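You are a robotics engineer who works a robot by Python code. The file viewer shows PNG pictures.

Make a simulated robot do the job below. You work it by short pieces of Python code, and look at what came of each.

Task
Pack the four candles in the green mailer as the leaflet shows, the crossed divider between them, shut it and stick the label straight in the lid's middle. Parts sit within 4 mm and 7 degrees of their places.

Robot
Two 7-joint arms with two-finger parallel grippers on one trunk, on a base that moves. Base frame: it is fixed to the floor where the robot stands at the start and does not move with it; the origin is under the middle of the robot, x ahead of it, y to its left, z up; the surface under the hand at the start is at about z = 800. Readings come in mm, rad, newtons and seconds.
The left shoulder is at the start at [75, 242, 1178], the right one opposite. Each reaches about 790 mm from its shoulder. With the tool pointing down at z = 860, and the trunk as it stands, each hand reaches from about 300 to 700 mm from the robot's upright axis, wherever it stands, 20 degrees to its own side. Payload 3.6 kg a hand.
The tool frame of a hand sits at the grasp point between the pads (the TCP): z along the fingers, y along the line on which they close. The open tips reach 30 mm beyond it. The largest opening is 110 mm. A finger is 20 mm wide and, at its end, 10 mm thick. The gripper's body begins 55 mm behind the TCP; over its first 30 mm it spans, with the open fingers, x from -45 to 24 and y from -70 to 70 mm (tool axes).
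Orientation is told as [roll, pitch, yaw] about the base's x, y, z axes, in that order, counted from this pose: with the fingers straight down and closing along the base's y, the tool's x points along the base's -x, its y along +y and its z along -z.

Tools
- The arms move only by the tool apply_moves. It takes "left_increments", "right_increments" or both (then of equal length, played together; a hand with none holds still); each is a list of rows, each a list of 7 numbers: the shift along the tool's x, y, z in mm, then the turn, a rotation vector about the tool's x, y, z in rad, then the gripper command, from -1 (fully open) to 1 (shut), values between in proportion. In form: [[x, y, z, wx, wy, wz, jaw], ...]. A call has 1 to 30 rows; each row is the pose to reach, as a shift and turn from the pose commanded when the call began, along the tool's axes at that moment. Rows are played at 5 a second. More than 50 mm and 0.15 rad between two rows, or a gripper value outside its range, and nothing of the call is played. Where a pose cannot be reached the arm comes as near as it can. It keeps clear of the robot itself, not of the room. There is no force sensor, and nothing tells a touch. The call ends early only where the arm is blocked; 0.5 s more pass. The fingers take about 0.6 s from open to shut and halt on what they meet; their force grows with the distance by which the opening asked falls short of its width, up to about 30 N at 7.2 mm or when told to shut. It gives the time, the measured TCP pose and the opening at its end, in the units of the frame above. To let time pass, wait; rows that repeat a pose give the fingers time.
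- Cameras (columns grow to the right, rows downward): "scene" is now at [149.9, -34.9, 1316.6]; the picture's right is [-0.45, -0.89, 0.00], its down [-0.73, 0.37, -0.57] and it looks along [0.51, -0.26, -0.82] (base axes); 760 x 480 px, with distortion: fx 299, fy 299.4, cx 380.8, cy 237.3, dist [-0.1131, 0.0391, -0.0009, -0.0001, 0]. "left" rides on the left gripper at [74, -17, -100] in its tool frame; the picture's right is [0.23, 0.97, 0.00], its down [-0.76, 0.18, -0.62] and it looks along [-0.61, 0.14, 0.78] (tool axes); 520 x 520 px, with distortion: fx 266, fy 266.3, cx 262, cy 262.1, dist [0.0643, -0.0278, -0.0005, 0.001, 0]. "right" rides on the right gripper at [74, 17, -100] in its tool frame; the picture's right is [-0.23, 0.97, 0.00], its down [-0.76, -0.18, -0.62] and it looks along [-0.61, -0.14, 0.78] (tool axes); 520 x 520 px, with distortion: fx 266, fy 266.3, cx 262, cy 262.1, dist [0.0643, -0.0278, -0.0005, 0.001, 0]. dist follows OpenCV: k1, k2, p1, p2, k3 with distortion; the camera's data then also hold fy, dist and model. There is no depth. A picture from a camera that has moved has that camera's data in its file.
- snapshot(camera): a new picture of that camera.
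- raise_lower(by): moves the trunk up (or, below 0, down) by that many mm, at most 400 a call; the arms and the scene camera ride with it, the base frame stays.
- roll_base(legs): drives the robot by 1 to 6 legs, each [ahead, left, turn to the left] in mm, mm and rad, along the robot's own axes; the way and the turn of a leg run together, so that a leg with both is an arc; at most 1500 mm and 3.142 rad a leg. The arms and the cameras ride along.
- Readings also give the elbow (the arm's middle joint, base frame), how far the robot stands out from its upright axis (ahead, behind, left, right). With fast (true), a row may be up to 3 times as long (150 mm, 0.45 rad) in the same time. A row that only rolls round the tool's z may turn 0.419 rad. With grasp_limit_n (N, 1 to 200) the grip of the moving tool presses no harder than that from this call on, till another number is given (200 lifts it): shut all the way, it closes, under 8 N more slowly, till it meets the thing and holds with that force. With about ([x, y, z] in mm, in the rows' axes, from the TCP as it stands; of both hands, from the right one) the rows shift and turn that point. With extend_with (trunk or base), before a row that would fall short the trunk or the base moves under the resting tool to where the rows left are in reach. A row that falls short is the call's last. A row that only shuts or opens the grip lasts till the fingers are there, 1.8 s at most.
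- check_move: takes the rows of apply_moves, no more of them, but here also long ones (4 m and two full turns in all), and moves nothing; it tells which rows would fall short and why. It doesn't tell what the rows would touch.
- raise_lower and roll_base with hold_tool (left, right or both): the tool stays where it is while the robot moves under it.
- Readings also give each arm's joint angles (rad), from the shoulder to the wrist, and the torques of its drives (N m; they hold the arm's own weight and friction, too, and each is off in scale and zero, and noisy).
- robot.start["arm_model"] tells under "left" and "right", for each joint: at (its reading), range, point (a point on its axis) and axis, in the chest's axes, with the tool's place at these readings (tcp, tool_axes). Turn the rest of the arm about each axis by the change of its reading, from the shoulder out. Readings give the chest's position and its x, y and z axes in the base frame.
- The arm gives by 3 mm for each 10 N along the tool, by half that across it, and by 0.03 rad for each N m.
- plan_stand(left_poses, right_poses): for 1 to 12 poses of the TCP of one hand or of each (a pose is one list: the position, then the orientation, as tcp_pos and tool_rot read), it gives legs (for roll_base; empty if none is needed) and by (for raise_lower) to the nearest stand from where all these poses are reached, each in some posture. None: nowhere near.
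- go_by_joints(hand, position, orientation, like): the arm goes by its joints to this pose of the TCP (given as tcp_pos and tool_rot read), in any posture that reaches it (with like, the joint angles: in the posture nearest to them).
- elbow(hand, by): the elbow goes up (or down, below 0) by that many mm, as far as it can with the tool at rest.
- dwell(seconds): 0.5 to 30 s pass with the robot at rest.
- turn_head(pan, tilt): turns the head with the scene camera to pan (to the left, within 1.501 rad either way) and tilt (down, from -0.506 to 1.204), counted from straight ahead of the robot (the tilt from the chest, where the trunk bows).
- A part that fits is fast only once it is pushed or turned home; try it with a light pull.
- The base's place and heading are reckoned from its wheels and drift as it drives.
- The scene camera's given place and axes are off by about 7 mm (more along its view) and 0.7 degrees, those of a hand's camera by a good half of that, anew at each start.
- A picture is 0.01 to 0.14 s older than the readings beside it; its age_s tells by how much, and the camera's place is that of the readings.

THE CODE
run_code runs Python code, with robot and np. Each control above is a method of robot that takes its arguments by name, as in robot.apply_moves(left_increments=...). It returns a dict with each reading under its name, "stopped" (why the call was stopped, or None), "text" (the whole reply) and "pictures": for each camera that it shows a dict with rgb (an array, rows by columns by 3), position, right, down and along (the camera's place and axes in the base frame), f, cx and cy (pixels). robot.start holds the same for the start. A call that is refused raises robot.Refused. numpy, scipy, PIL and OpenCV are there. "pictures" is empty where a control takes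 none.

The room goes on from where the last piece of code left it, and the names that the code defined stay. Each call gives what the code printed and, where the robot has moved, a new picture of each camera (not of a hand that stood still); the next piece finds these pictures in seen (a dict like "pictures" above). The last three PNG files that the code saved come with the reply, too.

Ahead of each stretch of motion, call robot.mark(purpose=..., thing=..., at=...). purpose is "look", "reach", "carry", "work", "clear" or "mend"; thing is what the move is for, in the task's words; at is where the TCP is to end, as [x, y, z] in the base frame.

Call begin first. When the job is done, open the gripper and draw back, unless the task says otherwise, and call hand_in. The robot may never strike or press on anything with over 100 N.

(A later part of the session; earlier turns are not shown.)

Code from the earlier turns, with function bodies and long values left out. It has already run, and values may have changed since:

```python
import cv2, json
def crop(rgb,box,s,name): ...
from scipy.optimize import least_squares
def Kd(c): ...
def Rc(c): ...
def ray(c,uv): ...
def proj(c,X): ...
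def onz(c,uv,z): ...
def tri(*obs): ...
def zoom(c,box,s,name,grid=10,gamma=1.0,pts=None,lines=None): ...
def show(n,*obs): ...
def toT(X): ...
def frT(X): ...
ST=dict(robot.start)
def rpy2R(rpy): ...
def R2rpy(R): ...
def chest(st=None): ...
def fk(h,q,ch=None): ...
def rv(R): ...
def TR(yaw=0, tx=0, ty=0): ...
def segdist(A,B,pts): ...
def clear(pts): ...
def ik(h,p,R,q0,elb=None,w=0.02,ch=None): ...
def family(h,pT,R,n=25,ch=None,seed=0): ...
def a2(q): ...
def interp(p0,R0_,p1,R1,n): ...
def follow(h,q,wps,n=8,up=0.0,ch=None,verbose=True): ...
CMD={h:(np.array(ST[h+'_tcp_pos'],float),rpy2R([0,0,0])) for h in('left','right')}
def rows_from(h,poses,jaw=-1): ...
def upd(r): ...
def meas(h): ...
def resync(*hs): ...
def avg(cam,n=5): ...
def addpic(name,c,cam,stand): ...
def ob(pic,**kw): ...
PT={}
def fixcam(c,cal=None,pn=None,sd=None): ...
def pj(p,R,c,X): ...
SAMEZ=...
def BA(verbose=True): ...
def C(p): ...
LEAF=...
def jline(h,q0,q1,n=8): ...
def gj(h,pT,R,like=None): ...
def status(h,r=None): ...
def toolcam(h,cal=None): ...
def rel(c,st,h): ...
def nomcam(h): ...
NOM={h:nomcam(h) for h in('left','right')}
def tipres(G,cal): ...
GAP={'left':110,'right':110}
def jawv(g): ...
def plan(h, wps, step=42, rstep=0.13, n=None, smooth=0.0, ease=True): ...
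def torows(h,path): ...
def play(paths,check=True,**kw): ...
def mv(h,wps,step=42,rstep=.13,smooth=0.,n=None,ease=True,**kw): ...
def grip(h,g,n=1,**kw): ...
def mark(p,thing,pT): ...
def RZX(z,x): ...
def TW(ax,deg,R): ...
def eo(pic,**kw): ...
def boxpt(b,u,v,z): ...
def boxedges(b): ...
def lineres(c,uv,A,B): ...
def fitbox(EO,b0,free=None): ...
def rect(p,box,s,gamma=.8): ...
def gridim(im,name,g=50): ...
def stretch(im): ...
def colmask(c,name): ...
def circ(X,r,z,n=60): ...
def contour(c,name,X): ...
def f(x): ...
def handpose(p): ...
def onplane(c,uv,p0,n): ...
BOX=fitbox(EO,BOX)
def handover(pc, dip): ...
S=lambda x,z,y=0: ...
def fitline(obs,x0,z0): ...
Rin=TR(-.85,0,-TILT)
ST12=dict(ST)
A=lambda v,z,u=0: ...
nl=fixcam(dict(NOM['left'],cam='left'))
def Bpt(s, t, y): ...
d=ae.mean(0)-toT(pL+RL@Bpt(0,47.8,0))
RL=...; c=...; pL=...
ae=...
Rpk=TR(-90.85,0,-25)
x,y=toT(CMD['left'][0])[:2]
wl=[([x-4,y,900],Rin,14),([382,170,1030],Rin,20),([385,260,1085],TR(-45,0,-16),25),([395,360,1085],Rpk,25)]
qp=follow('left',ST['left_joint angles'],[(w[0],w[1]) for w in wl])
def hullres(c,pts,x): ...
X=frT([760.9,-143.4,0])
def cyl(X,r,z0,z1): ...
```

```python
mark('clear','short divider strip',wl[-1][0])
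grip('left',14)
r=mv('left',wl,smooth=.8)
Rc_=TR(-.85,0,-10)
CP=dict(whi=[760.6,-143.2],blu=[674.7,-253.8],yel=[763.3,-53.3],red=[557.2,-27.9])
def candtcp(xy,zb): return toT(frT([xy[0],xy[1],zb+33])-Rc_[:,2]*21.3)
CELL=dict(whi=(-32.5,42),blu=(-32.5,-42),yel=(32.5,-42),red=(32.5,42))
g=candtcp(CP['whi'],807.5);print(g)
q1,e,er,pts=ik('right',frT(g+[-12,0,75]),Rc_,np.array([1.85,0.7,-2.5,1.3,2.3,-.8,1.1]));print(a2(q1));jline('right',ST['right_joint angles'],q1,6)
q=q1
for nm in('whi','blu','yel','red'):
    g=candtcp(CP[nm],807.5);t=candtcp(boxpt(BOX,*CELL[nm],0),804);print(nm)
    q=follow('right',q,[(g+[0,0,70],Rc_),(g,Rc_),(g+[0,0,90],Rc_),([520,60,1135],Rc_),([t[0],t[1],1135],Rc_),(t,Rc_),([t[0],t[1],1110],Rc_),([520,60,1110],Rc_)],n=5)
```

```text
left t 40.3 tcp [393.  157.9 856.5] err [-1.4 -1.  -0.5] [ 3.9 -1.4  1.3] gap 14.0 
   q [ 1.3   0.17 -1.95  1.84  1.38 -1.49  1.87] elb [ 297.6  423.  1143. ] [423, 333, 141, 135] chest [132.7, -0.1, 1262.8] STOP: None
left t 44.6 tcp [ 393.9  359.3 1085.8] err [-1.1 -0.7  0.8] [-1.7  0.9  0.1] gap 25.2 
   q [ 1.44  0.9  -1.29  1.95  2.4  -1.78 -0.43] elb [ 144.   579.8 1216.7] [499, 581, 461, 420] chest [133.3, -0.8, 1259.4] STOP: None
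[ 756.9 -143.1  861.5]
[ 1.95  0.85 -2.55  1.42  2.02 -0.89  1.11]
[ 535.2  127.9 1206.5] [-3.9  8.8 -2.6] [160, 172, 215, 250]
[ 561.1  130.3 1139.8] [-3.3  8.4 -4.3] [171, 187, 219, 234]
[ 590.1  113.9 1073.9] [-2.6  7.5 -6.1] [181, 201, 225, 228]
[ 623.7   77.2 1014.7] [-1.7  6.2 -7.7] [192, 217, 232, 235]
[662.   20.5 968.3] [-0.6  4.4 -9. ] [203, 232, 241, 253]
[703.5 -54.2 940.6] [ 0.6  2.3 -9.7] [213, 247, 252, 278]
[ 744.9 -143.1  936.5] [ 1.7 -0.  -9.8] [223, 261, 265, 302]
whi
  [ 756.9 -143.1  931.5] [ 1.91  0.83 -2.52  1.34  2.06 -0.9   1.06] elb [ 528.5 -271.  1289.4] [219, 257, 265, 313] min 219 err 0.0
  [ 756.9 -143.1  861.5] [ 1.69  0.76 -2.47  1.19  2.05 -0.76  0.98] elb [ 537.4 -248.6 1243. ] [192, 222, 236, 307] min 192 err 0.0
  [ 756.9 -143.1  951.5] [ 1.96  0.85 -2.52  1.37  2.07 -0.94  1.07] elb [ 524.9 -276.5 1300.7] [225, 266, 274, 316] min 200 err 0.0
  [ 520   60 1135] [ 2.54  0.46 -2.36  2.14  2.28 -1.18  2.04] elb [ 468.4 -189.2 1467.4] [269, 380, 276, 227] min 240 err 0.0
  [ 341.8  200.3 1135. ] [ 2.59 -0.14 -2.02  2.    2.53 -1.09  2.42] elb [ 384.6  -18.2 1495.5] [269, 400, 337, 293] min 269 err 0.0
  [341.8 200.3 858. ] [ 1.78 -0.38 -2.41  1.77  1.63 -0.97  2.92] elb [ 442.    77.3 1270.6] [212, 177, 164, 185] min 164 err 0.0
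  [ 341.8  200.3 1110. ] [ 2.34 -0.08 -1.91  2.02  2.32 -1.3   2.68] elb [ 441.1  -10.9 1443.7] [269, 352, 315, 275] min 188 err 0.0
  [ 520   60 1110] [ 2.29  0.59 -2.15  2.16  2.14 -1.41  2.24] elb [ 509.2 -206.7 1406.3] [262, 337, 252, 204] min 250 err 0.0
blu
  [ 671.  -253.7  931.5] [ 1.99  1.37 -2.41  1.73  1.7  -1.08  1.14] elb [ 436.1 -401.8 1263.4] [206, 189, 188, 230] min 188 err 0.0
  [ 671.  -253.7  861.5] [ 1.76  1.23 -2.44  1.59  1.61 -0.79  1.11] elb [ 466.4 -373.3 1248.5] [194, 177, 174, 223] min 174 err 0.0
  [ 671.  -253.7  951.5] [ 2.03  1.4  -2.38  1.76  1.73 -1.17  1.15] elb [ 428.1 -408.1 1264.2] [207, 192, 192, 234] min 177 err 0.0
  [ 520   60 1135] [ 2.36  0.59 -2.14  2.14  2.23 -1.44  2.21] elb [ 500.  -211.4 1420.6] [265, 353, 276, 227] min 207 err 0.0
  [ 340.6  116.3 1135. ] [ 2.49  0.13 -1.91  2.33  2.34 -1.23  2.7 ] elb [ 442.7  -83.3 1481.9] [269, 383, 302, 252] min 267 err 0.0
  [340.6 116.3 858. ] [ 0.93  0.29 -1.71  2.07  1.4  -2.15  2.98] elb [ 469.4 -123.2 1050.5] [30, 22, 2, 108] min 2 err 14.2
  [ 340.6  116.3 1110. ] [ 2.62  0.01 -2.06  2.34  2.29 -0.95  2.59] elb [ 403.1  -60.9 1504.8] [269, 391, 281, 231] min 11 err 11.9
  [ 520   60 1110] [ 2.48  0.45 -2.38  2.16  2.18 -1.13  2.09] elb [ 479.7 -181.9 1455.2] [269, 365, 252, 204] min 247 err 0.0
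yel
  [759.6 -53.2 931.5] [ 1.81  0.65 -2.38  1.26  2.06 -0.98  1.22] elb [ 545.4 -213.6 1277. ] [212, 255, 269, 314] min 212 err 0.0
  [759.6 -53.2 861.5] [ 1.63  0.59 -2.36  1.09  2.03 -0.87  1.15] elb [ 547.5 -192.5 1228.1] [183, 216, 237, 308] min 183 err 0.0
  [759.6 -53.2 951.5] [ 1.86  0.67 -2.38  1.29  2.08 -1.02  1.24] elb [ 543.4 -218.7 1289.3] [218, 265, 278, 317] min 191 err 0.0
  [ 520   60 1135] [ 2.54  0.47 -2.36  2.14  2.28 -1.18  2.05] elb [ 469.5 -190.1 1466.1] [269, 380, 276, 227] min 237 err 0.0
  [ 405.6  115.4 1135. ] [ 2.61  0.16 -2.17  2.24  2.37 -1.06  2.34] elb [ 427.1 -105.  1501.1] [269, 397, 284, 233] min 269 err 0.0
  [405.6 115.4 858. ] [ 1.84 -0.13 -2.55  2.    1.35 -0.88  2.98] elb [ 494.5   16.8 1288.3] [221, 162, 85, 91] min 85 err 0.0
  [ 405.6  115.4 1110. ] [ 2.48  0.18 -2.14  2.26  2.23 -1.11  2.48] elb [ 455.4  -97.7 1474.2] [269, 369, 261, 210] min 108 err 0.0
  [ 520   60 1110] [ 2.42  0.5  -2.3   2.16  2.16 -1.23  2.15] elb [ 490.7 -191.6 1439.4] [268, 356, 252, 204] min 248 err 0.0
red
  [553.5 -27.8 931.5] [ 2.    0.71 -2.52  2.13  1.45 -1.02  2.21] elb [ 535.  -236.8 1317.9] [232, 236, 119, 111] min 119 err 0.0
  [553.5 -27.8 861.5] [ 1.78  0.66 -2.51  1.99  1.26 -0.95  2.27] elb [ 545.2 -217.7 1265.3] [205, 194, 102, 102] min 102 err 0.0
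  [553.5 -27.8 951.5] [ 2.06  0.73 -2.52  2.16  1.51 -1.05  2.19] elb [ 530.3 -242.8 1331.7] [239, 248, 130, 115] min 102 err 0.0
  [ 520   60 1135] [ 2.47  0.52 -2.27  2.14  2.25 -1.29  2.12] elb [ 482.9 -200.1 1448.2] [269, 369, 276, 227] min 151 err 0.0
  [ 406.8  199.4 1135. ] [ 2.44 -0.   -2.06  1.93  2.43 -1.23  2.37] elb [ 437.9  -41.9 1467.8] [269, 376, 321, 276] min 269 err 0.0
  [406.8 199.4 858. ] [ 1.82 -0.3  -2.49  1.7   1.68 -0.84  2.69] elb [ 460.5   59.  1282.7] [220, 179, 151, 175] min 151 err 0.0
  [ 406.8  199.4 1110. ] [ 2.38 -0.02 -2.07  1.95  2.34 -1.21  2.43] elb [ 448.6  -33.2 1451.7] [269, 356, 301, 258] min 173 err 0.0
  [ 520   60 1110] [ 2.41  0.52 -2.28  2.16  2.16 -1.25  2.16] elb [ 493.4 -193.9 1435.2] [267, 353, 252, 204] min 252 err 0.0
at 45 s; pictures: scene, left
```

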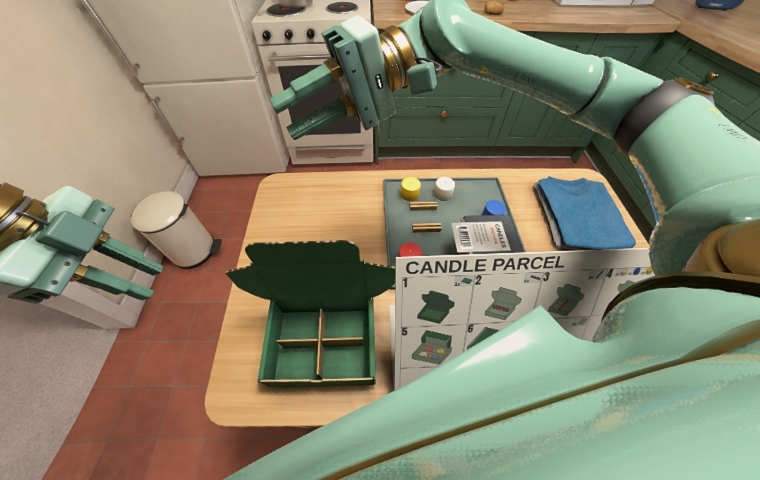

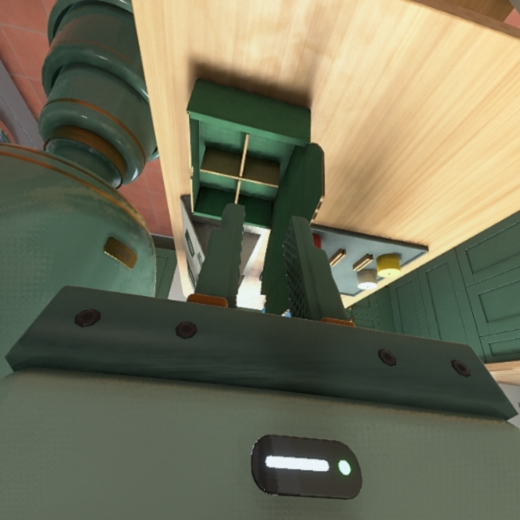

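```python
addpic('S15',avg('scene',8),'scene',1);addpic('L15',avg('left',8),'left',1)
LID=frT(np.array([[448.5,157.8+v,z] for v in np.linspace(-80,80,9) for z in(1000,1030,1058)]+[[447,157.8+s*v,z] for s in(-1,1) for v,z in((137,979),(112,990),(137,930))]))
def clear(pts):
    return [round(segdist(pts[i],pts[j],LEAF)) for i,j in((1,3),(3,4),(4,5),(5,6))]+[round(min(segdist(pts[4],pts[5],LID),segdist(pts[5],pts[6],LID)))]
RC=dict(whi=TR(25),blu=TR(30),yel=TR(7,0,-12),red=TR(2,0,-12))
def candtcp(nm,xy,zb): return toT(frT([xy[0],xy[1],zb+33])-RC[nm][:,2]*21.3)
g=candtcp('whi',CP['whi'],807.5)
q1,e,er,pts=ik('right',frT(g+[0,0,75]),RC['whi'],np.array([1.85,0.7,-2.55,1.3,2.3,-.8,.7]));print(a2(q1));jline('right',ST['right_joint angles'],q1,6)
q=q1
for nm in('whi','blu','yel','red'):
    g=candtcp(nm,CP[nm],807.5);t=candtcp(nm,boxpt(BOX,*CELL[nm],0),804);print(nm);R=RC[nm]
    q=follow('right',q,[(g+[0,0,70],R),(g,R),(g+[0,0,90],R),([530,50,1135],R),([t[0],t[1],1135],R),([t[0],t[1],1000],R),(t,R),([t[0],t[1],1110],R),([530,50,1110],R)],n=5)
```

```text
[ 1.85  0.75 -2.49  1.12  2.43 -1.12  0.4 ]
[ 535.2  127.9 1206.5] [-3.9  8.8 -2.6] [160, 172, 215, 250, 241]
[ 566.6  130.9 1137.5] [-3.6  8.4 -4.1] [168, 184, 219, 238, 223]
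[ 598.3  115.2 1067.9] [-3.2  7.5 -5.8] [176, 196, 224, 239, 221]
[ 632.8   78.4 1005.2] [-2.6  6.2 -7.3] [185, 209, 232, 253, 240]
[671.8  20.8 957.4] [-1.9  4.5 -8.7] [194, 224, 243, 279, 275]
[715.2 -54.8 932.4] [-1.   2.4 -9.7] [204, 238, 258, 311, 313]
[ 760.6 -143.2  936.8] [  0.  -0. -10.] [213, 254, 276, 344, 366]
whi
  [ 760.6 -143.2  931.8] [ 1.83  0.75 -2.49  1.11  2.43 -1.11  0.4 ] elb [ 538.2 -245.1 1276.6] [212, 252, 274, 344, 365] min 212 err 0.0
  [ 760.6 -143.2  861.8] [ 1.62  0.68 -2.43  0.93  2.45 -1.02  0.29] elb [ 542.4 -223.1 1224.4] [180, 210, 242, 344, 343] min 180 err 0.0
  [ 760.6 -143.2  951.8] [ 1.89  0.76 -2.5   1.14  2.43 -1.15  0.42] elb [ 535.7 -250.1 1289.3] [218, 262, 283, 345, 370] min 190 err 0.0
  [ 530   50 1135] [ 2.53  0.5  -2.42  2.03  2.51 -1.21  1.34] elb [ 473.6 -200.  1459.7] [269, 380, 291, 241, 229] min 238 err 0.0
  [ 345.5  200.3 1135. ] [ 2.57 -0.09 -2.09  1.97  2.71 -1.03  1.72] elb [ 400.4  -29.9 1491.9] [269, 395, 329, 286, 236] min 269 err 0.0
  [ 345.5  200.3 1000. ] [ 2.36 -0.33 -2.33  1.97  2.37 -0.62  1.78] elb [ 400.2   46.2 1428.9] [269, 315, 232, 206, 129] min 232 err 0.0
  [345.5 200.3 858.3] [ 1.86 -0.38 -2.5   1.75  1.81 -0.65  2.14] elb [ 441.9   75.4 1291.1] [227, 189, 163, 178, 89] min 163 err 0.0
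  [ 345.5  200.3 1110. ] [ 2.37 -0.04 -2.    1.98  2.48 -1.12  1.95] elb [ 443.9  -25.8 1451.8] [269, 357, 308, 268, 213] min 183 err 0.0
  [ 530   50 1110] [ 2.35  0.6  -2.26  2.05  2.36 -1.32  1.5 ] elb [ 503.  -214.5 1414.6] [264, 347, 268, 219, 206] min 260 err 0.0
blu
  [ 674.7 -253.8  931.8] [ 1.99  1.25 -2.46  1.56  2.02 -1.17  0.44] elb [ 462.  -377.5 1274.3] [213, 213, 214, 260, 367] min 213 err 0.0
  [ 674.7 -253.8  861.8] [ 1.75  1.13 -2.44  1.42  2.01 -0.93  0.33] elb [ 485.7 -350.4 1248.7] [194, 194, 196, 260, 357] min 194 err 0.0
  [ 674.7 -253.8  951.8] [ 2.05  1.28 -2.45  1.59  2.03 -1.25  0.47] elb [ 455.1 -384.  1278.3] [216, 217, 219, 261, 373] min 199 err 0.0
  [ 530   50 1135] [ 2.4   0.61 -2.24  2.03  2.44 -1.38  1.41] elb [ 495.4 -219.4 1425.1] [266, 361, 291, 241, 229] min 228 err 0.0
  [ 344.3  116.3 1135. ] [ 2.52  0.19 -2.01  2.28  2.48 -1.08  1.87] elb [ 445.9 -102.8 1484.6] [269, 386, 293, 244, 236] min 267 err 0.0
  [ 344.3  116.3 1000. ] [ 2.25 -0.05 -2.28  2.28  1.86 -0.77  2.15] elb [ 467.8  -17.2 1415.3] [267, 288, 178, 142, 130] min 178 err 0.0
  [344.3 116.3 858.3] [ 1.82 -0.17 -2.51  2.05  1.38 -0.76  2.42] elb [ 487.4   27.4 1283.7] [219, 157, 96, 97, 80] min 96 err 0.0
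  [ 344.3  116.3 1110. ] [ 2.42  0.17 -2.02  2.3   2.34 -1.08  1.97] elb [ 463.2  -90.7 1463.8] [269, 362, 270, 222, 214] min 121 err 0.0
  [ 530   50 1110] [ 2.32  0.62 -2.23  2.05  2.35 -1.36  1.44] elb [ 506.4 -217.8 1407.5] [263, 343, 268, 219, 206] min 251 err 0.0
yel
  [758.9 -53.8 931.3] [ 1.79  0.71 -2.3   1.3   1.94 -0.98  1.14] elb [ 542.6 -229.2 1270.1] [208, 248, 262, 307, 306] min 208 err 0.0
  [758.9 -53.8 861.3] [ 1.6   0.64 -2.29  1.15  1.91 -0.85  1.07] elb [ 545.2 -207.2 1224.1] [180, 211, 232, 301, 287] min 180 err 0.0
  [758.9 -53.8 951.3] [ 1.83  0.73 -2.3   1.34  1.96 -1.02  1.15] elb [ 540.7 -234.4 1281.7] [214, 257, 270, 311, 313] min 188 err 0.0
  [ 530   50 1135] [ 2.48  0.57 -2.3   2.17  2.18 -1.26  1.98] elb [ 481.7 -215.8 1445.8] [268, 367, 274, 227, 218] min 232 err 0.0
  [ 404.9  114.8 1135. ] [ 2.55  0.21 -2.1   2.28  2.27 -1.13  2.34] elb [ 442.8 -112.2 1489.7] [269, 388, 282, 231, 221] min 269 err 0.0
  [ 404.9  114.8 1000. ] [ 2.23  0.01 -2.32  2.27  1.69 -0.96  2.7 ] elb [ 480.5  -33.2 1409.7] [266, 284, 164, 122, 103] min 164 err 0.0
  [404.9 114.8 857.8] [ 1.8  -0.09 -2.51  2.03  1.29 -0.99  2.91] elb [ 502.4    6.4 1276.9] [213, 153, 78, 87, 60] min 78 err 0.0
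  [ 404.9  114.8 1110. ] [ 2.45  0.2  -2.1   2.29  2.15 -1.14  2.44] elb [ 461.4 -101.4 1469. ] [269, 365, 259, 209, 198] min 104 err 0.0
  [ 530   50 1110] [ 2.4   0.58 -2.28  2.19  2.08 -1.26  2.04] elb [ 495.3 -212.5 1427.6] [266, 348, 250, 204, 194] min 244 err 0.0
red
  [552.8 -28.1 931.3] [ 1.97  0.75 -2.49  2.16  1.39 -1.08  2.22] elb [ 534.4 -245.5 1308.7] [228, 228, 112, 105, 125] min 112 err 0.0
  [552.8 -28.1 861.3] [ 1.75  0.69 -2.47  2.01  1.2  -1.01  2.28] elb [ 543.5 -226.2 1257.4] [201, 187, 95, 95, 93] min 94 err 0.0
  [552.8 -28.1 951.3] [ 2.03  0.76 -2.48  2.19  1.45 -1.1   2.2 ] elb [ 529.9 -251.4 1322.3] [235, 241, 124, 109, 134] min 95 err 0.0
  [ 530   50 1135] [ 2.45  0.58 -2.25  2.16  2.19 -1.33  2.1 ] elb [ 486.9 -215.7 1438.8] [268, 363, 274, 227, 218] min 147 err 0.0
  [ 406.1  199.2 1135. ] [ 2.43  0.   -2.03  1.95  2.38 -1.26  2.39] elb [ 440.6  -42.  1465.3] [269, 373, 320, 275, 221] min 269 err 0.0
  [ 406.1  199.2 1000. ] [ 2.17 -0.16 -2.24  1.94  1.96 -1.01  2.58] elb [ 459.2   16.5 1391.7] [265, 282, 221, 193, 102] min 221 err 0.0
  [406.1 199.2 857.8] [ 1.81 -0.29 -2.48  1.72  1.62 -0.9   2.72] elb [ 462.4   57.5 1278.1] [216, 175, 149, 173, 67] min 149 err 0.0
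  [ 406.1  199.2 1110. ] [ 2.37 -0.01 -2.05  1.96  2.29 -1.23  2.44] elb [ 449.8  -32.7 1450. ] [269, 354, 300, 257, 197] min 171 err 0.0
  [ 530   50 1110] [ 2.39  0.57 -2.28  2.18  2.1  -1.28  2.13] elb [ 495.9 -209.1 1427.7] [266, 348, 250, 204, 194] min 249 err 0.0
at 45 s; pictures: none, as the robot has not moved
```

```python
g=candtcp('whi',CP['whi'],807.5)
mark('reach','white candle',g)
gj('right',g+[0,0,75],RC['whi'],q1)
addpic('R16',avg('right',4),'right',1);c=C('R16')
k=contour(c,'whi',PT['whi']);X=onz(c,k,849)
s=least_squares(lambda x:np.linalg.norm(X[:,:2]-x[:2],axis=1)-x[2],[*PT['whi'][:2],24],loss='cauchy',f_scale=.3);print(toT([*s.x[:2],849]),s.x[2])
zoom(c,(150,60,380,290),4,'a.png',lines=cyl(frT([*CP['whi'],0]),24.5,807.5,849),grid=0)
```

```text
right t 47.5 tcp [ 760.4 -143.1  936.4] err [-0.2  0.1 -0.4] [1.8 0.8 2.5] gap 30.2 
   q [ 1.79  0.81 -2.33  1.12  2.32 -1.2   0.47] elb [ 535.3 -260.1 1270.3] [207, 242, 267, 343, 366] chest [133.3, -0.8, 1259.5] STOP: None
[ 761.2 -145.7  849. ] 21.654749960471783
at 47 s; pictures: scene, right, a.png
```

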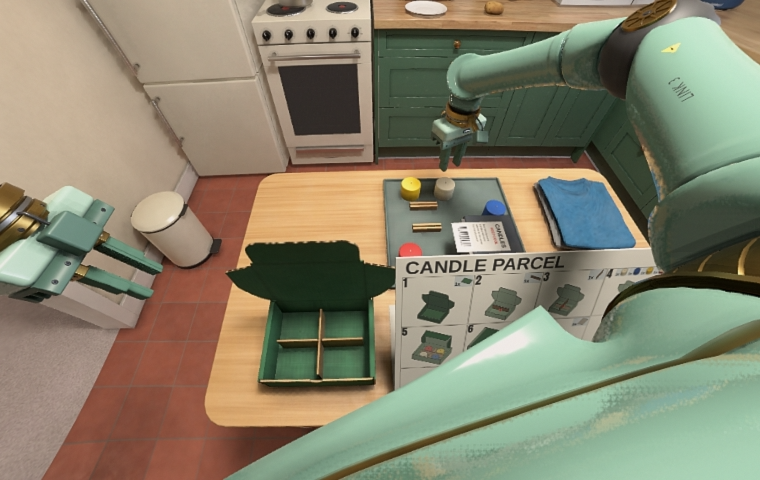

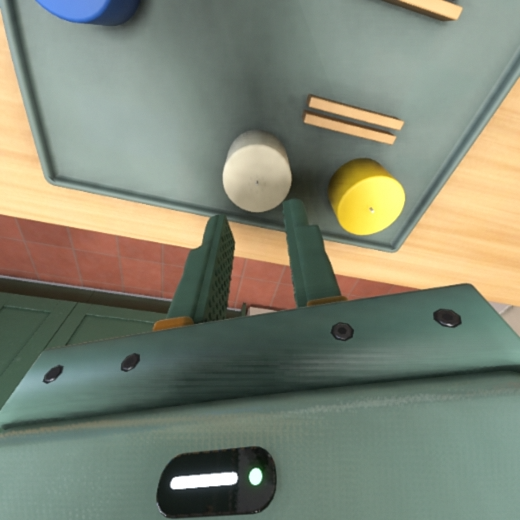

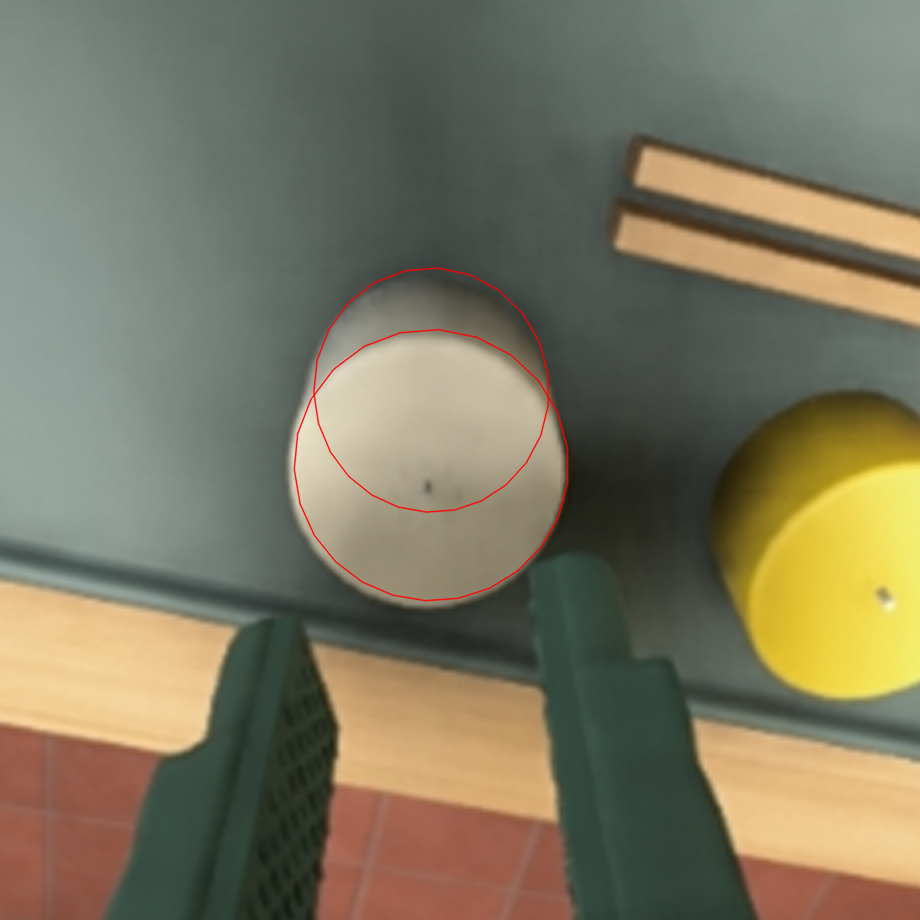

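```python
CP['whi']=[761.6,-143.2];g=candtcp('whi',CP['whi'],807.5)
GAP['right']=66
mv('right',[(g,RC['whi'],66)],step=24)
r=grip('right',0,grasp_limit_n=14)
addpic('R17',avg('right',4),'right',1);c=C('R17');p,R=handpose('R17')
zoom(c,(150,120,380,330),4.5,'a.png',lines=cyl(p+R@[0,0,0],24.5,807.5,849),grid=10)
```

```text
right t 48.8 tcp [ 762.9 -142.7  863.4] err [1.3 0.5 1.6] [1.  2.7 2.5] gap 66.5 
   q [ 1.5   0.76 -2.1   0.93  2.21 -1.17  0.4 ] elb [ 534.5 -240.3 1202.1] [165, 189, 229, 345, 343] chest [133.5, -0.8, 1259.0] STOP: None
right t 51.1 tcp [ 763.  -142.9  863.4] err [1.4 0.3 1.6] [-4.5 -2.1  1.5] gap 48.5 
   q [ 1.5   0.76 -2.1   0.94  2.2  -1.16  0.41] elb [ 535.2 -245.4 1201.4] [165, 189, 228, 344, 343] chest [133.5, -0.9, 1258.9] STOP: None
at 51 s; pictures: scene, right, a.png
```

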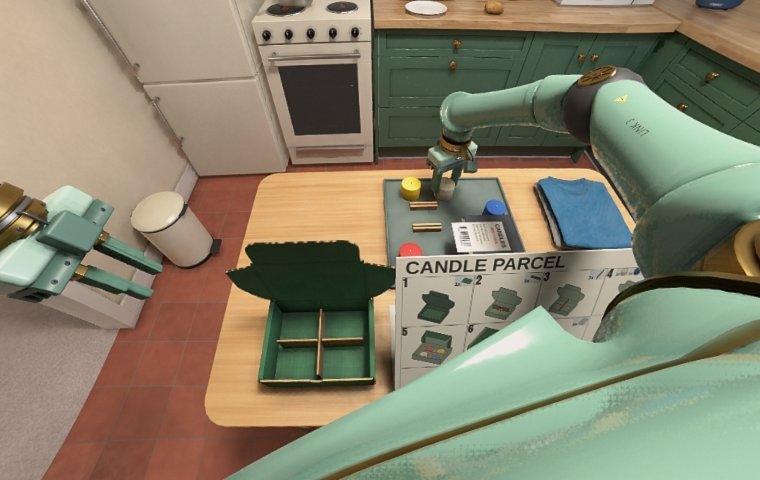

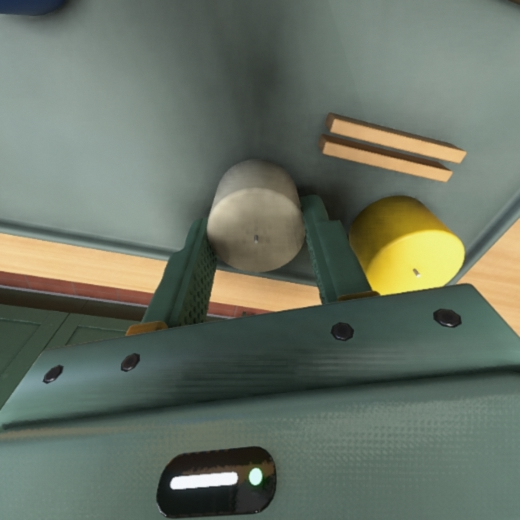

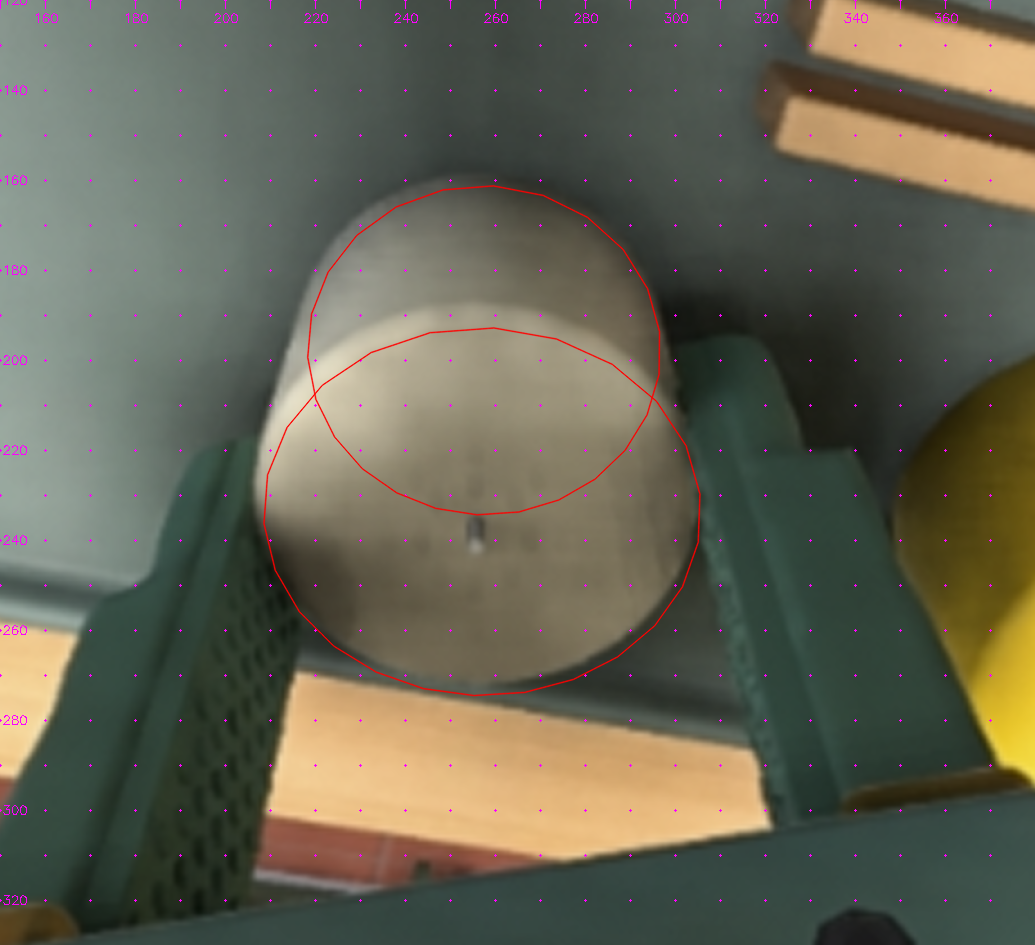

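```python
nr=fixcam(dict(NOM['right'],cam='right'))
def inhand(uvs,Rt,r=24.7):
    up=Rt.T@[0,0,1.]
    def f(x):
        P_=np.array([x[0],x[1],x[2]]);return np.r_[[np.linalg.norm(onplane(nr,uv,P_,up)-P_)-r for uv in uvs],x[1]*1.0]
    s=least_squares(f,[0,0,13.]);print('top centre in tool',s.x,np.round(s.fun,1));return s.x
top=inhand([(256,187.3),(206.8,228),(255,271.7),(303.5,226),(220,201),(289,200),(222,259.5),(288,260)],RC['whi'])
print(toT(p+R@top))
HC=41.7
def placepose(nm,top,dz=0):
    return toT(frT(boxpt(BOX,*CELL[nm],804+HC+dz))-RC[nm]@top)
def carry(nm,g,t,Rg=None,hover=5):
    R=RC[nm];Rg=R if Rg is None else Rg
    return [(g+[0,0,70],Rg,0),([min(g[0],620),g[1]*.5,1080],R,0),([500,70,1135],R,0),([max(t[0],380),t[1],1135],R,0),([t[0]-(8 if t[0]>380 else 0),t[1],1040],R,0),([t[0],t[1],930],R,0),(t+[0,0,hover],R,0)]
t=placepose('whi',top);print(t)
w=carry('whi',g,t);follow('right',ST['right_joint angles'],[(a,b) for a,b,_ in w],n=4)
```

```text
top centre in tool [ 1.4 -0.5 16.2] [ 0.3 -0.1  0.4 -0.3 -0.1 -0.2 -0.1 -0.4 -0.5]
[ 761.9 -144.1  847.3]
[346.6 201.3 861.9]
  [ 761.6 -143.2  931.8] [ 1.68  0.85 -2.12  1.1   2.21 -1.29  0.53] elb [ 531.5 -267.6 1245.8] [193, 222, 255, 345, 366] min 173 err 0.0
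  [ 620.   -71.6 1080. ] [ 2.2   1.01 -2.22  1.92  2.24 -1.57  1.23] elb [ 492.8 -322.8 1337.2] [244, 291, 292, 256, 276] min 211 err 0.0
  [ 500   70 1135] [ 2.31  0.58 -2.1   2.08  2.41 -1.45  1.67] elb [ 506.2 -206.1 1411.9] [263, 351, 283, 232, 218] min 250 err 0.0
  [ 380.   201.3 1135. ] [ 2.31  0.07 -1.94  1.91  2.51 -1.32  1.94] elb [ 469.2  -50.1 1437.6] [268, 356, 321, 279, 223] min 265 err 0.0
  [ 346.6  201.3 1040. ] [ 2.17 -0.08 -2.06  1.98  2.2  -1.08  2.09] elb [ 469.9   -1.5 1395.8] [264, 297, 254, 224, 155] min 254 err 0.0
  [346.6 201.3 930. ] [ 1.93 -0.2  -2.26  1.88  1.89 -0.92  2.17] elb [ 474.1   35.9 1320.6] [240, 217, 184, 189, 102] min 184 err 0.0
  [346.6 201.3 866.9] [ 1.77 -0.25 -2.36  1.76  1.75 -0.87  2.2 ] elb [ 470.8   49.3 1269.7] [210, 170, 151, 180, 84] min 151 err 0.0
at 51 s; pictures: none, as the robot has not moved
```

```python
top=np.array([1.9,-.2,15.4]);t=placepose('whi',top);t[2]=859.2;print(t)
mark('carry','white candle',t)
r=mv('right',carry('whi',g,t),smooth=.9)
addpic('R18',avg('right',5),'right',1);c=C('R18');p,R=handpose('R18');print(toT(p+R@top),boxpt(BOX,*CELL['whi'],0))
AB=lambda u,v,z:frT(boxpt(BOX,u,v,z))
cross=[(AB(0,-78.3,851.5),AB(0,78.3,851.5)),(AB(-60,0,851.5),AB(60,0,851.5)),(AB(-1.6,-78.3,804),AB(-1.6,78.3,804))]
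zoom(c,(0,0,520,330),2.6,'a.png',gamma=.6,lines=list(boxedges(BOX).values())+cross,grid=0)
```

```text
[347.2 201.3 859.2]
right t 56.4 tcp [347.7 202.2 866.5] err [0.6 0.9 2.3] [-0.8  1.8 -0.5] gap 48.5 
   q [ 1.62 -0.13 -2.23  1.75  1.68 -1.1   2.23] elb [ 492.9   23.5 1228.7] [180, 138, 128, 181, 71] chest [132.7, 0.8, 1261.8] STOP: None
[347.7 199.7 849.8] [345.5 200.3   0. ]
at 56 s; pictures: scene, right, a.png
```

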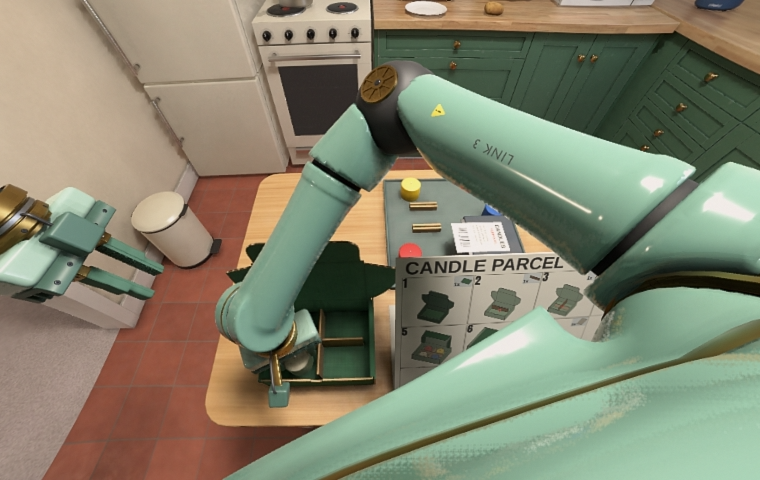

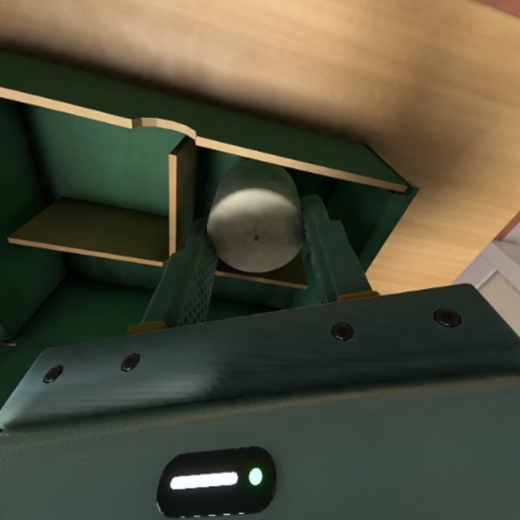

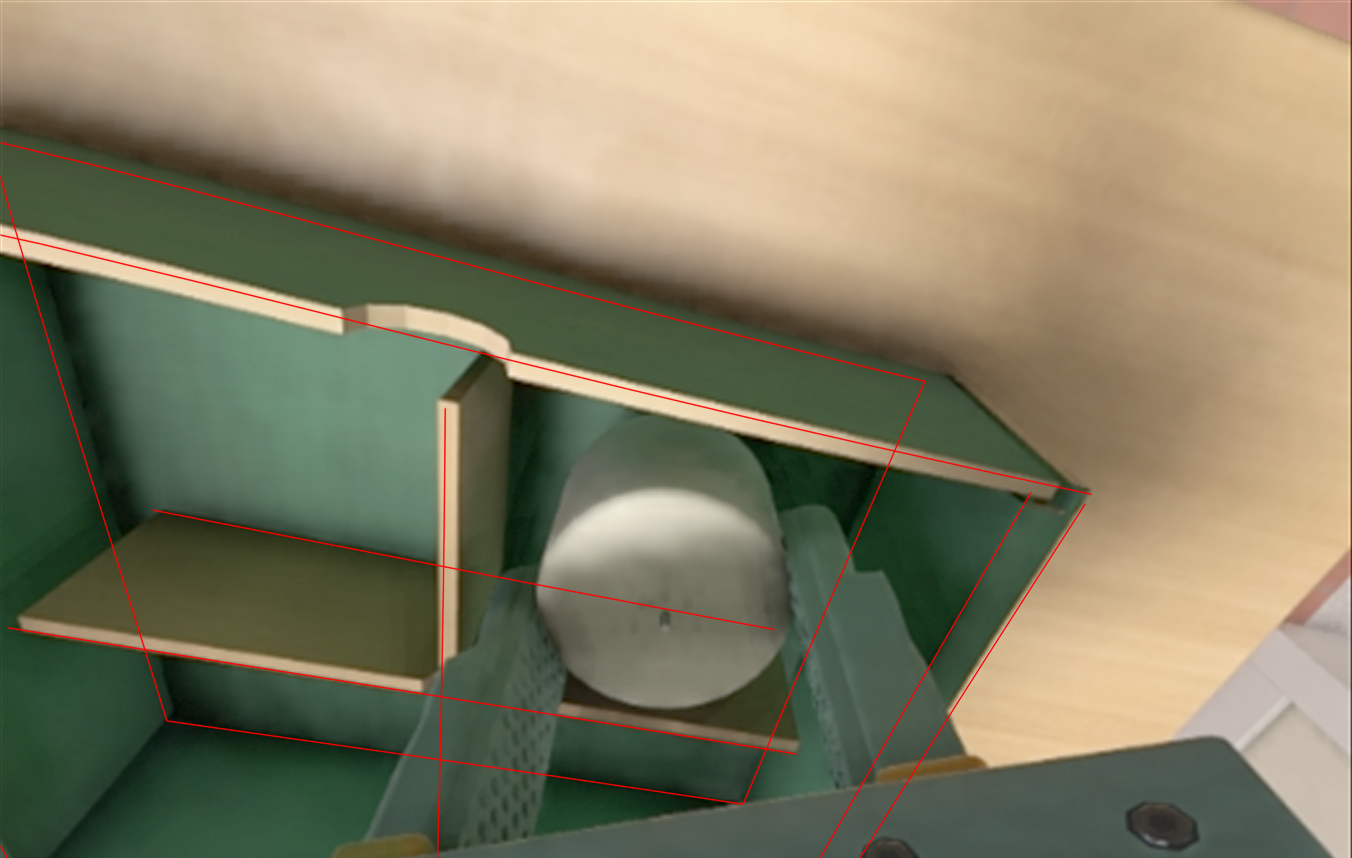

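```python
ob('R18',aRt=(7.3,239.6),aLt=(307,287),wFL=(405,189.6),fBR=(65.4,276),aRb=(60.8,197.3))
SAMEZ.append(['aRt','aLt']);SAMEZ[3].append('aRb')
BA(verbose=('aRt','aLt','aRb','fBR','fBL','wFL','wFR'))
c=C('R18');p,R=handpose('R18');print(toT(p),toT(p+R@top),'B front',toT(onz(c,(172.7,154.6),PT['aRt'][2])))
cen=toT((PT['aRt']+PT['aLt'])/2);print(cen)
```

```text
rms 0.26 stand {0: array([ 0.3,  0.2, -1.6])}
scene [-0.3  0.5 -0.1  2.7  7.6 -0.4] +- [1.2 1.  0.8 1.8 2.  1.7]
left [-1.4 -0.9 -2.4 -0.4  1.1  5.6] +- [0.4 0.3 0.5 1.6 1.7 1.5]
right [ 1.2 -0.8  0.7 -5.8 10.   3.3] +- [0.4 0.3 0.5 1.7 1.9 1.5]
  outlier L0 lLt [1.3 0.6]
fBL      [450.4 248.2 803.3] [0.7 0.5 0.9]
wFL      [307.  254.6 861.4] [0.5 0.5 0.9]
wFR      [303.7  63.9 861.4] [0.5 0.5 1. ]
fBR      [446.3  67.4 803.5] [0.5 0.5 0.9]
aRt      [377.6  78.6 848.4] [0.4 0.6 0.9]
aLt      [379.7 238.5 848.1] [0.7 0.5 0.9]
aRb      [375.3  80.1 803.4] [0.4 0.6 0.9]
[348.6 201.5 866.3] [346.9 200.6 850.9] B front [317.  159.1 848.4]
[378.7 158.6 848.3]
at 56 s; pictures: none, as the robot has not moved
```

```python
t=t+[-1,-.3,0];t[2]=857
mv('right',[(t,RC['whi'],0)],n=2,ease=False)
mark('clear','white candle',t+[0,0,80])
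grip('right',55,n=2)
gb=candtcp('blu',CP['blu'],807.5)-[0,0,3]
def back(t,R,g,Rg,stop=70):
    return [(t+[0,0,45],R,55),([t[0]-(8 if t[0]>380 else 0),t[1],1030],R,60),([max(t[0],380),t[1]-10,1112],R,66),([500,50,1112],Rg,66),([min(g[0],630),g[1]*.65,1040],Rg,66),(g+[0,0,stop],Rg,66)]
w=back(t,RC['whi'],gb,RC['blu']);q=follow('right',ST['right_joint angles'],[(a,b) for a,b,_ in w]+[(gb,RC['blu'])],n=4)
mark('reach','blue candle',gb)
r=mv('right',w,smooth=.9)
addpic('R19',avg('right',4),'right',1);c=C('R19');addpic('S19',avg('scene',6),'scene',1)
zoom(c,(150,60,380,290),4,'a.png',lines=cyl(frT([*CP['blu'],0]),24.6,807.5,848.3),grid=0)
zoom(C('S19'),(255,290,385,390),9,'b.png',gamma=.7,lines=cyl(AB(-32.5,42,0),24.6,845,845))
```

```text
right t 57.3 tcp [346.1 201.4 856.6] err [-0.1  0.4 -0.4] [0.5 1.3 0.5] gap 48.5 
   q [ 1.58 -0.11 -2.22  1.74  1.66 -1.13  2.23] elb [ 489.1   20.6 1216.9] [169, 127, 119, 180, 63] chest [134.0, 0.4, 1259.9] STOP: None
right t 58.0 tcp [346.3 201.6 857.1] err [0.2 0.6 0.1] [0.5 1.3 0.5] gap 54.5 
   q [ 1.58 -0.11 -2.21  1.74  1.66 -1.13  2.23] elb [ 494.9   17.4 1218.6] [169, 127, 119, 180, 63] chest [134.1, 0.3, 1259.9] STOP: None
  [346.2 201.  902. ] [ 1.69 -0.09 -2.16  1.84  1.75 -1.17  2.26] elb [ 499.    14.4 1252.2] [197, 161, 146, 184, 94] min 125 err 0.0
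  [ 346.2  201.  1030. ] [ 1.98 -0.01 -1.95  1.99  2.1  -1.3   2.24] elb [ 499.3   -9.9 1346.2] [248, 260, 236, 219, 148] min 167 err 0.0
  [ 380.  191. 1112.] [ 2.13  0.13 -1.85  1.97  2.35 -1.44  2.11] elb [ 501.9  -55.8 1391.9] [261, 318, 291, 255, 201] min 249 err 0.0
  [ 500   50 1112] [ 2.11  0.72 -1.93  2.15  2.3  -1.61  1.71] elb [ 524.8 -232.7 1359.2] [249, 312, 259, 208, 198] min 249 err 0.0
  [ 630. -165. 1040.] [ 1.96  1.32 -2.02  1.91  2.1  -1.68  0.98] elb [ 450.7 -387.2 1277.6] [216, 224, 234, 244, 325] min 216 err 0.0
  [ 674.7 -253.8  928.8] [ 1.7   1.31 -2.08  1.56  1.95 -1.3   0.49] elb [ 452.3 -386.3 1248.5] [193, 189, 194, 260, 367] min 189 err 0.0
  [ 674.7 -253.8  858.8] [ 1.52  1.2  -2.1   1.41  1.91 -1.06  0.38] elb [ 472.5 -363.  1224.9] [175, 171, 176, 260, 357] min 171 err 0.0
right t 63.1 tcp [ 675.7 -253.9  928.4] err [ 1.  -0.1 -0.4] [-2.   3.5 -0.7] gap 65.7 
   q [ 1.65  1.31 -2.03  1.55  1.95 -1.31  0.49] elb [ 452.6 -386.6 1244.6] [191, 187, 192, 261, 367] chest [134.0, -0.1, 1260.4] STOP: None
at 63 s; pictures: scene, right, a.png, b.png
```

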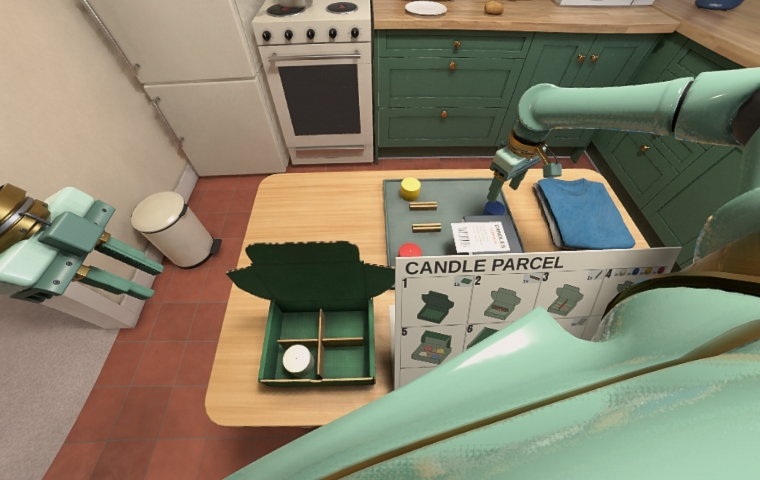

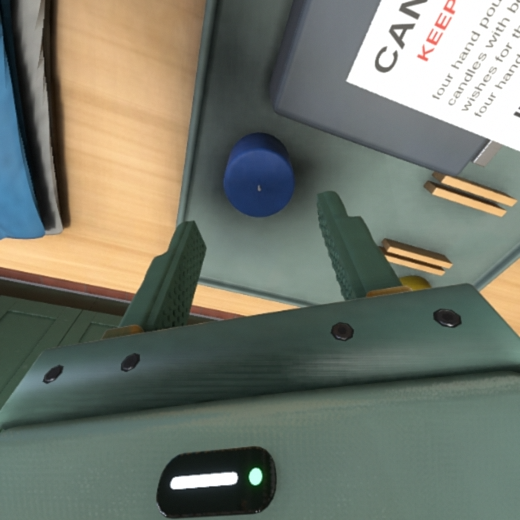

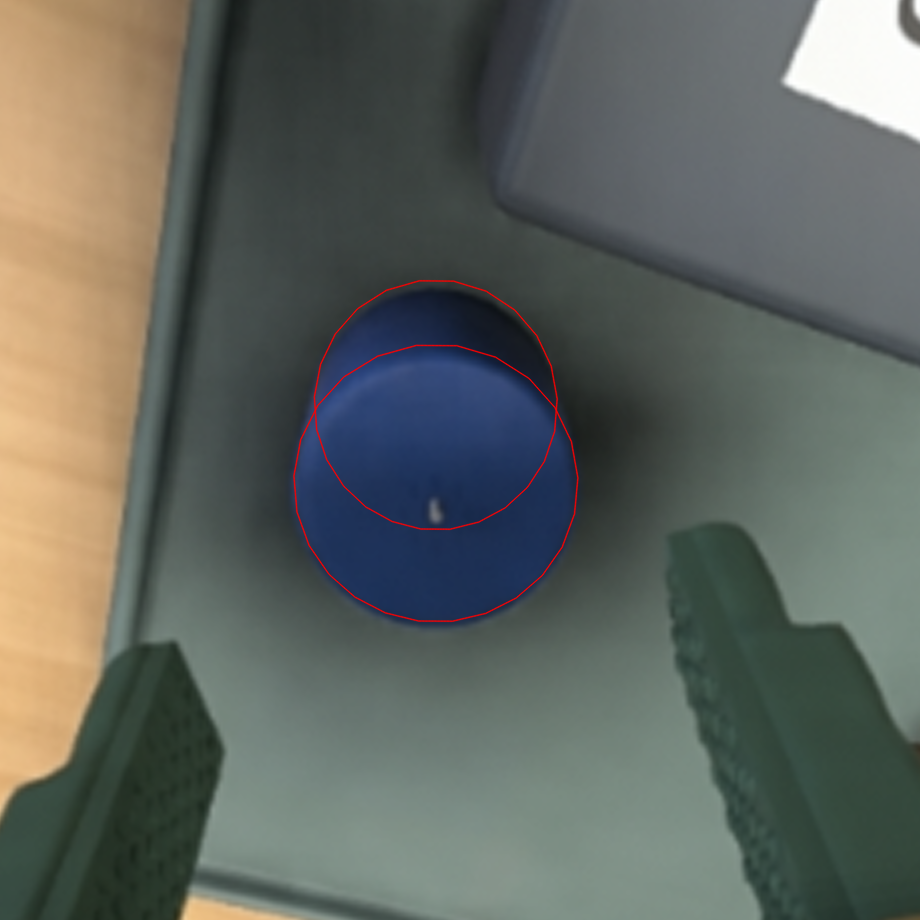

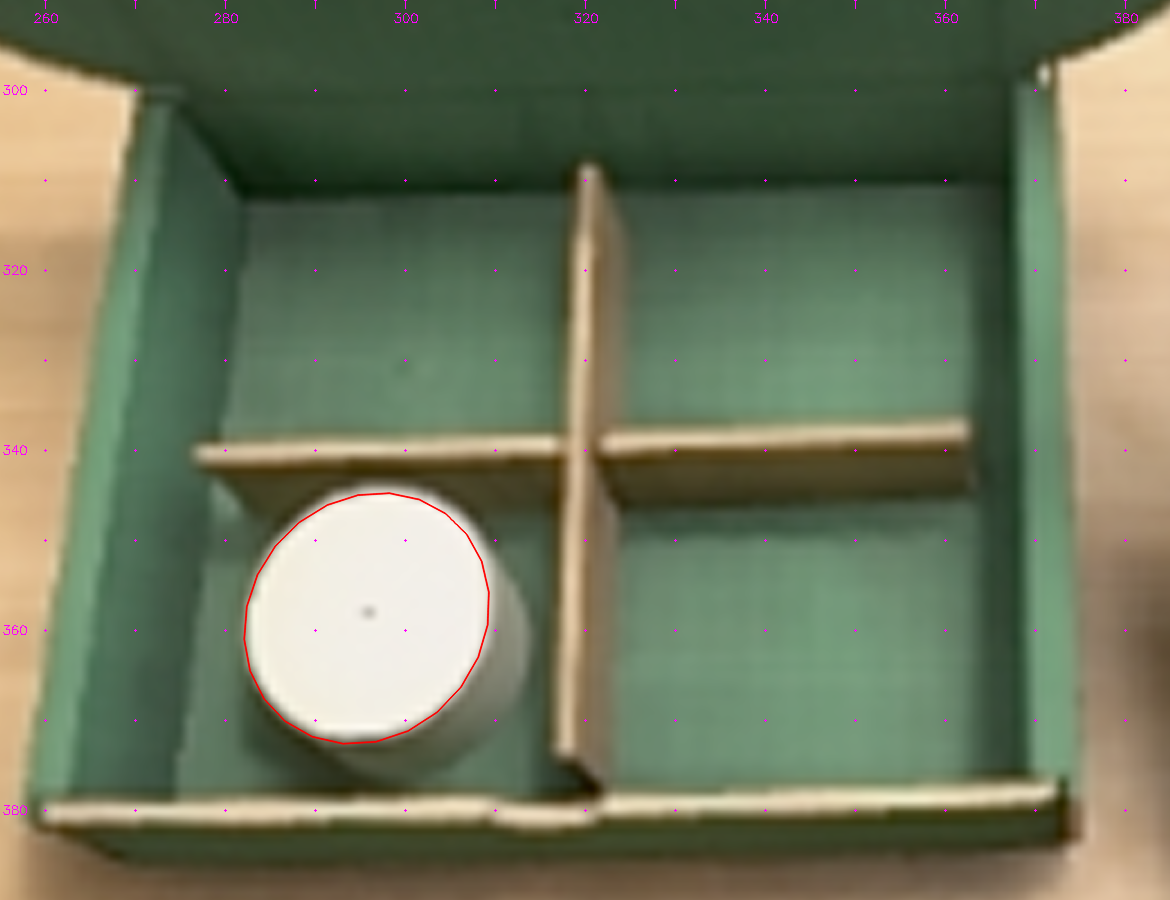

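```python
ob('R19',lab4=(345.7,80.5))
CP['blu']=[675.8,-253.2];gb=candtcp('blu',CP['blu'],807.5)-[0,0,2]
mv('right',[(gb,RC['blu'],62)],step=26)
r=grip('right',0,grasp_limit_n=14)
addpic('R20',avg('right',4),'right',1);c=C('R20');p,R=handpose('R20');print(toT(p))
zoom(c,(180,140,340,300),6,'a.png',gamma=.6,grid=10)
R=RC['blu'];t=placepose('blu',np.array([1,0,13.]))
qa=follow('right',ST['right_joint angles'],[(gb+[0,0,70],R),([640,-150,1090],R)])
for j3 in(-2.0,-2.2,-2.35):
    qb,e,er,pts=ik('right',frT([t[0],t[1],1130]),R,np.array([2.52+(-2-j3),.19+(j3+2)*.7,j3,2.28,2.48,-1.08-(j3+2)*1.5,1.87]));print(a2(qb));jline('right',qa,qb,6)
    follow('right',qb,[([t[0],t[1],1000],R),(t,R)])
```

```text
right t 64.6 tcp [ 677.  -255.   861.4] err [ 1.2 -1.8  1.6] [-2.7  0.7  0.3] gap 63.8 
   q [ 1.51  1.2  -2.08  1.41  1.92 -1.08  0.38] elb [ 473.8 -362.9 1224.8] [174, 171, 177, 262, 359] chest [134.1, -0.0, 1260.1] STOP: None
right t 66.1 tcp [ 677.5 -255.2  861.2] err [ 1.7 -2.   1.4] [-2.5  4.3  0.3] gap 48.4 
   q [ 1.5   1.2  -2.08  1.4   1.92 -1.08  0.38] elb [ 473.8 -362.9 1224.8] [173, 171, 177, 263, 359] chest [134.1, -0.1, 1260.1] STOP: None
[ 678.3 -256.6  861.4]
  [ 675.8 -253.2  929.8] [ 1.68  1.31 -2.05  1.55  1.95 -1.31  0.49] elb [ 452.6 -386.5 1247.2] [192, 189, 194, 261, 367] min 173 err 0.0
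  [ 640 -150 1090] [ 2.05  1.26 -1.97  1.87  2.25 -1.83  1.05] elb [ 460.2 -376.5 1294. ] [227, 242, 264, 279, 341] min 194 err 0.0
[ 2.51  0.18 -2.02  2.29  2.45 -1.07  1.88]
[ 640. -150. 1090.] [  0.  -0. -10.] [227, 242, 264, 279, 341]
[ 618.8  -60.  1121.8] [  0.4   0.8 -10. ] [240, 278, 298, 279, 298]
[ 576.9   14.5 1146.2] [ 0.4  1.3 -9.9] [252, 315, 315, 270, 266]
[ 521.1   70.1 1159.8] [ 0.3  1.5 -9.9] [261, 349, 307, 257, 247]
[ 459.3  105.3 1160.9] [ 0.1  1.3 -9.9] [267, 365, 300, 249, 237]
[ 398.6  120.3 1150.2] [ -0.    0.8 -10. ] [269, 376, 295, 244, 232]
[ 345.2  116.8 1130. ] [ -0.  -0. -10.] [270, 383, 288, 239, 231]
  [ 345.2  116.8 1000. ] [ 2.26 -0.05 -2.28  2.28  1.86 -0.76  2.15] elb [ 467.   -15.3 1417. ] [268, 290, 178, 142, 129] min 178 err 0.0
  [345.2 116.8 858.7] [ 1.83 -0.18 -2.52  2.05  1.37 -0.74  2.42] elb [ 486.    30.5 1286.5] [221, 160, 97, 98, 80] min 97 err 0.0
[ 2.64  0.11 -2.12  2.29  2.55 -0.92  1.7 ]
[ 640. -150. 1090.] [  0.  -0. -10.] [227, 242, 264, 279, 341]
[ 616.1  -53.4 1125.7] [  0.3   1.  -10. ] [242, 282, 302, 281, 297]
[ 569.7   23.8 1153.1] [ 0.2  1.5 -9.9] [255, 324, 319, 273, 268]
[ 510.4   78.6 1167.5] [ 0.   1.7 -9.9] [264, 360, 312, 262, 251]
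[ 447.8  111.  1167.3] [-0.2  1.4 -9.9] [269, 380, 306, 255, 243]
[ 390.6  122.6 1153.7] [ -0.2   0.8 -10. ] [270, 394, 299, 248, 237]
[ 345.2  116.8 1130. ] [  0.   0. -10.] [270, 402, 288, 239, 231]
  [ 345.2  116.8 1000. ] [ 2.47 -0.26 -2.41  2.28  2.   -0.4   1.92] elb [ 399.5   21.2 1457.8] [270, 322, 178, 142, 129] min 178 err 0.0
  [345.2 116.8 858.7] [ 1.86 -0.22 -2.55  2.05  1.36 -0.68  2.44] elb [ 477.7   39.7 1294.3] [226, 166, 100, 98, 83] min 100 err 0.0
[ 2.71  0.06 -2.17  2.29  2.63 -0.85  1.59]
[ 640. -150. 1090.] [  0.  -0. -10.] [227, 242, 264, 279, 341]
[ 613.9  -49.6 1127.9] [ 0.2  1.1 -9.9] [243, 285, 304, 282, 297]
[ 564.4   28.9 1156.8] [ 0.1  1.6 -9.9] [257, 330, 321, 274, 269]
[ 502.8   83.  1171.5] [-0.2  1.7 -9.8] [266, 366, 315, 264, 254]
[ 440.   113.5 1170.4] [-0.3  1.4 -9.9] [270, 387, 309, 258, 246]
[ 385.3  123.4 1155.2] [ -0.3   0.8 -10. ] [270, 402, 301, 251, 239]
[ 345.2  116.8 1130. ] [  0.   0. -10.] [270, 411, 288, 239, 231]
  [ 345.2  116.8 1000. ] [ 2.55 -0.35 -2.45  2.28  2.2  -0.27  1.69] elb [ 369.    35.3 1466.8] [270, 332, 178, 142, 129] min 178 err 0.0
  [345.2 116.8 858.7] [ 1.86 -0.22 -2.55  2.05  1.36 -0.68  2.44] elb [ 477.7   39.7 1294.3] [226, 166, 100, 98, 83] min 100 err 0.0
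at 66 s; pictures: scene, right, a.png
```

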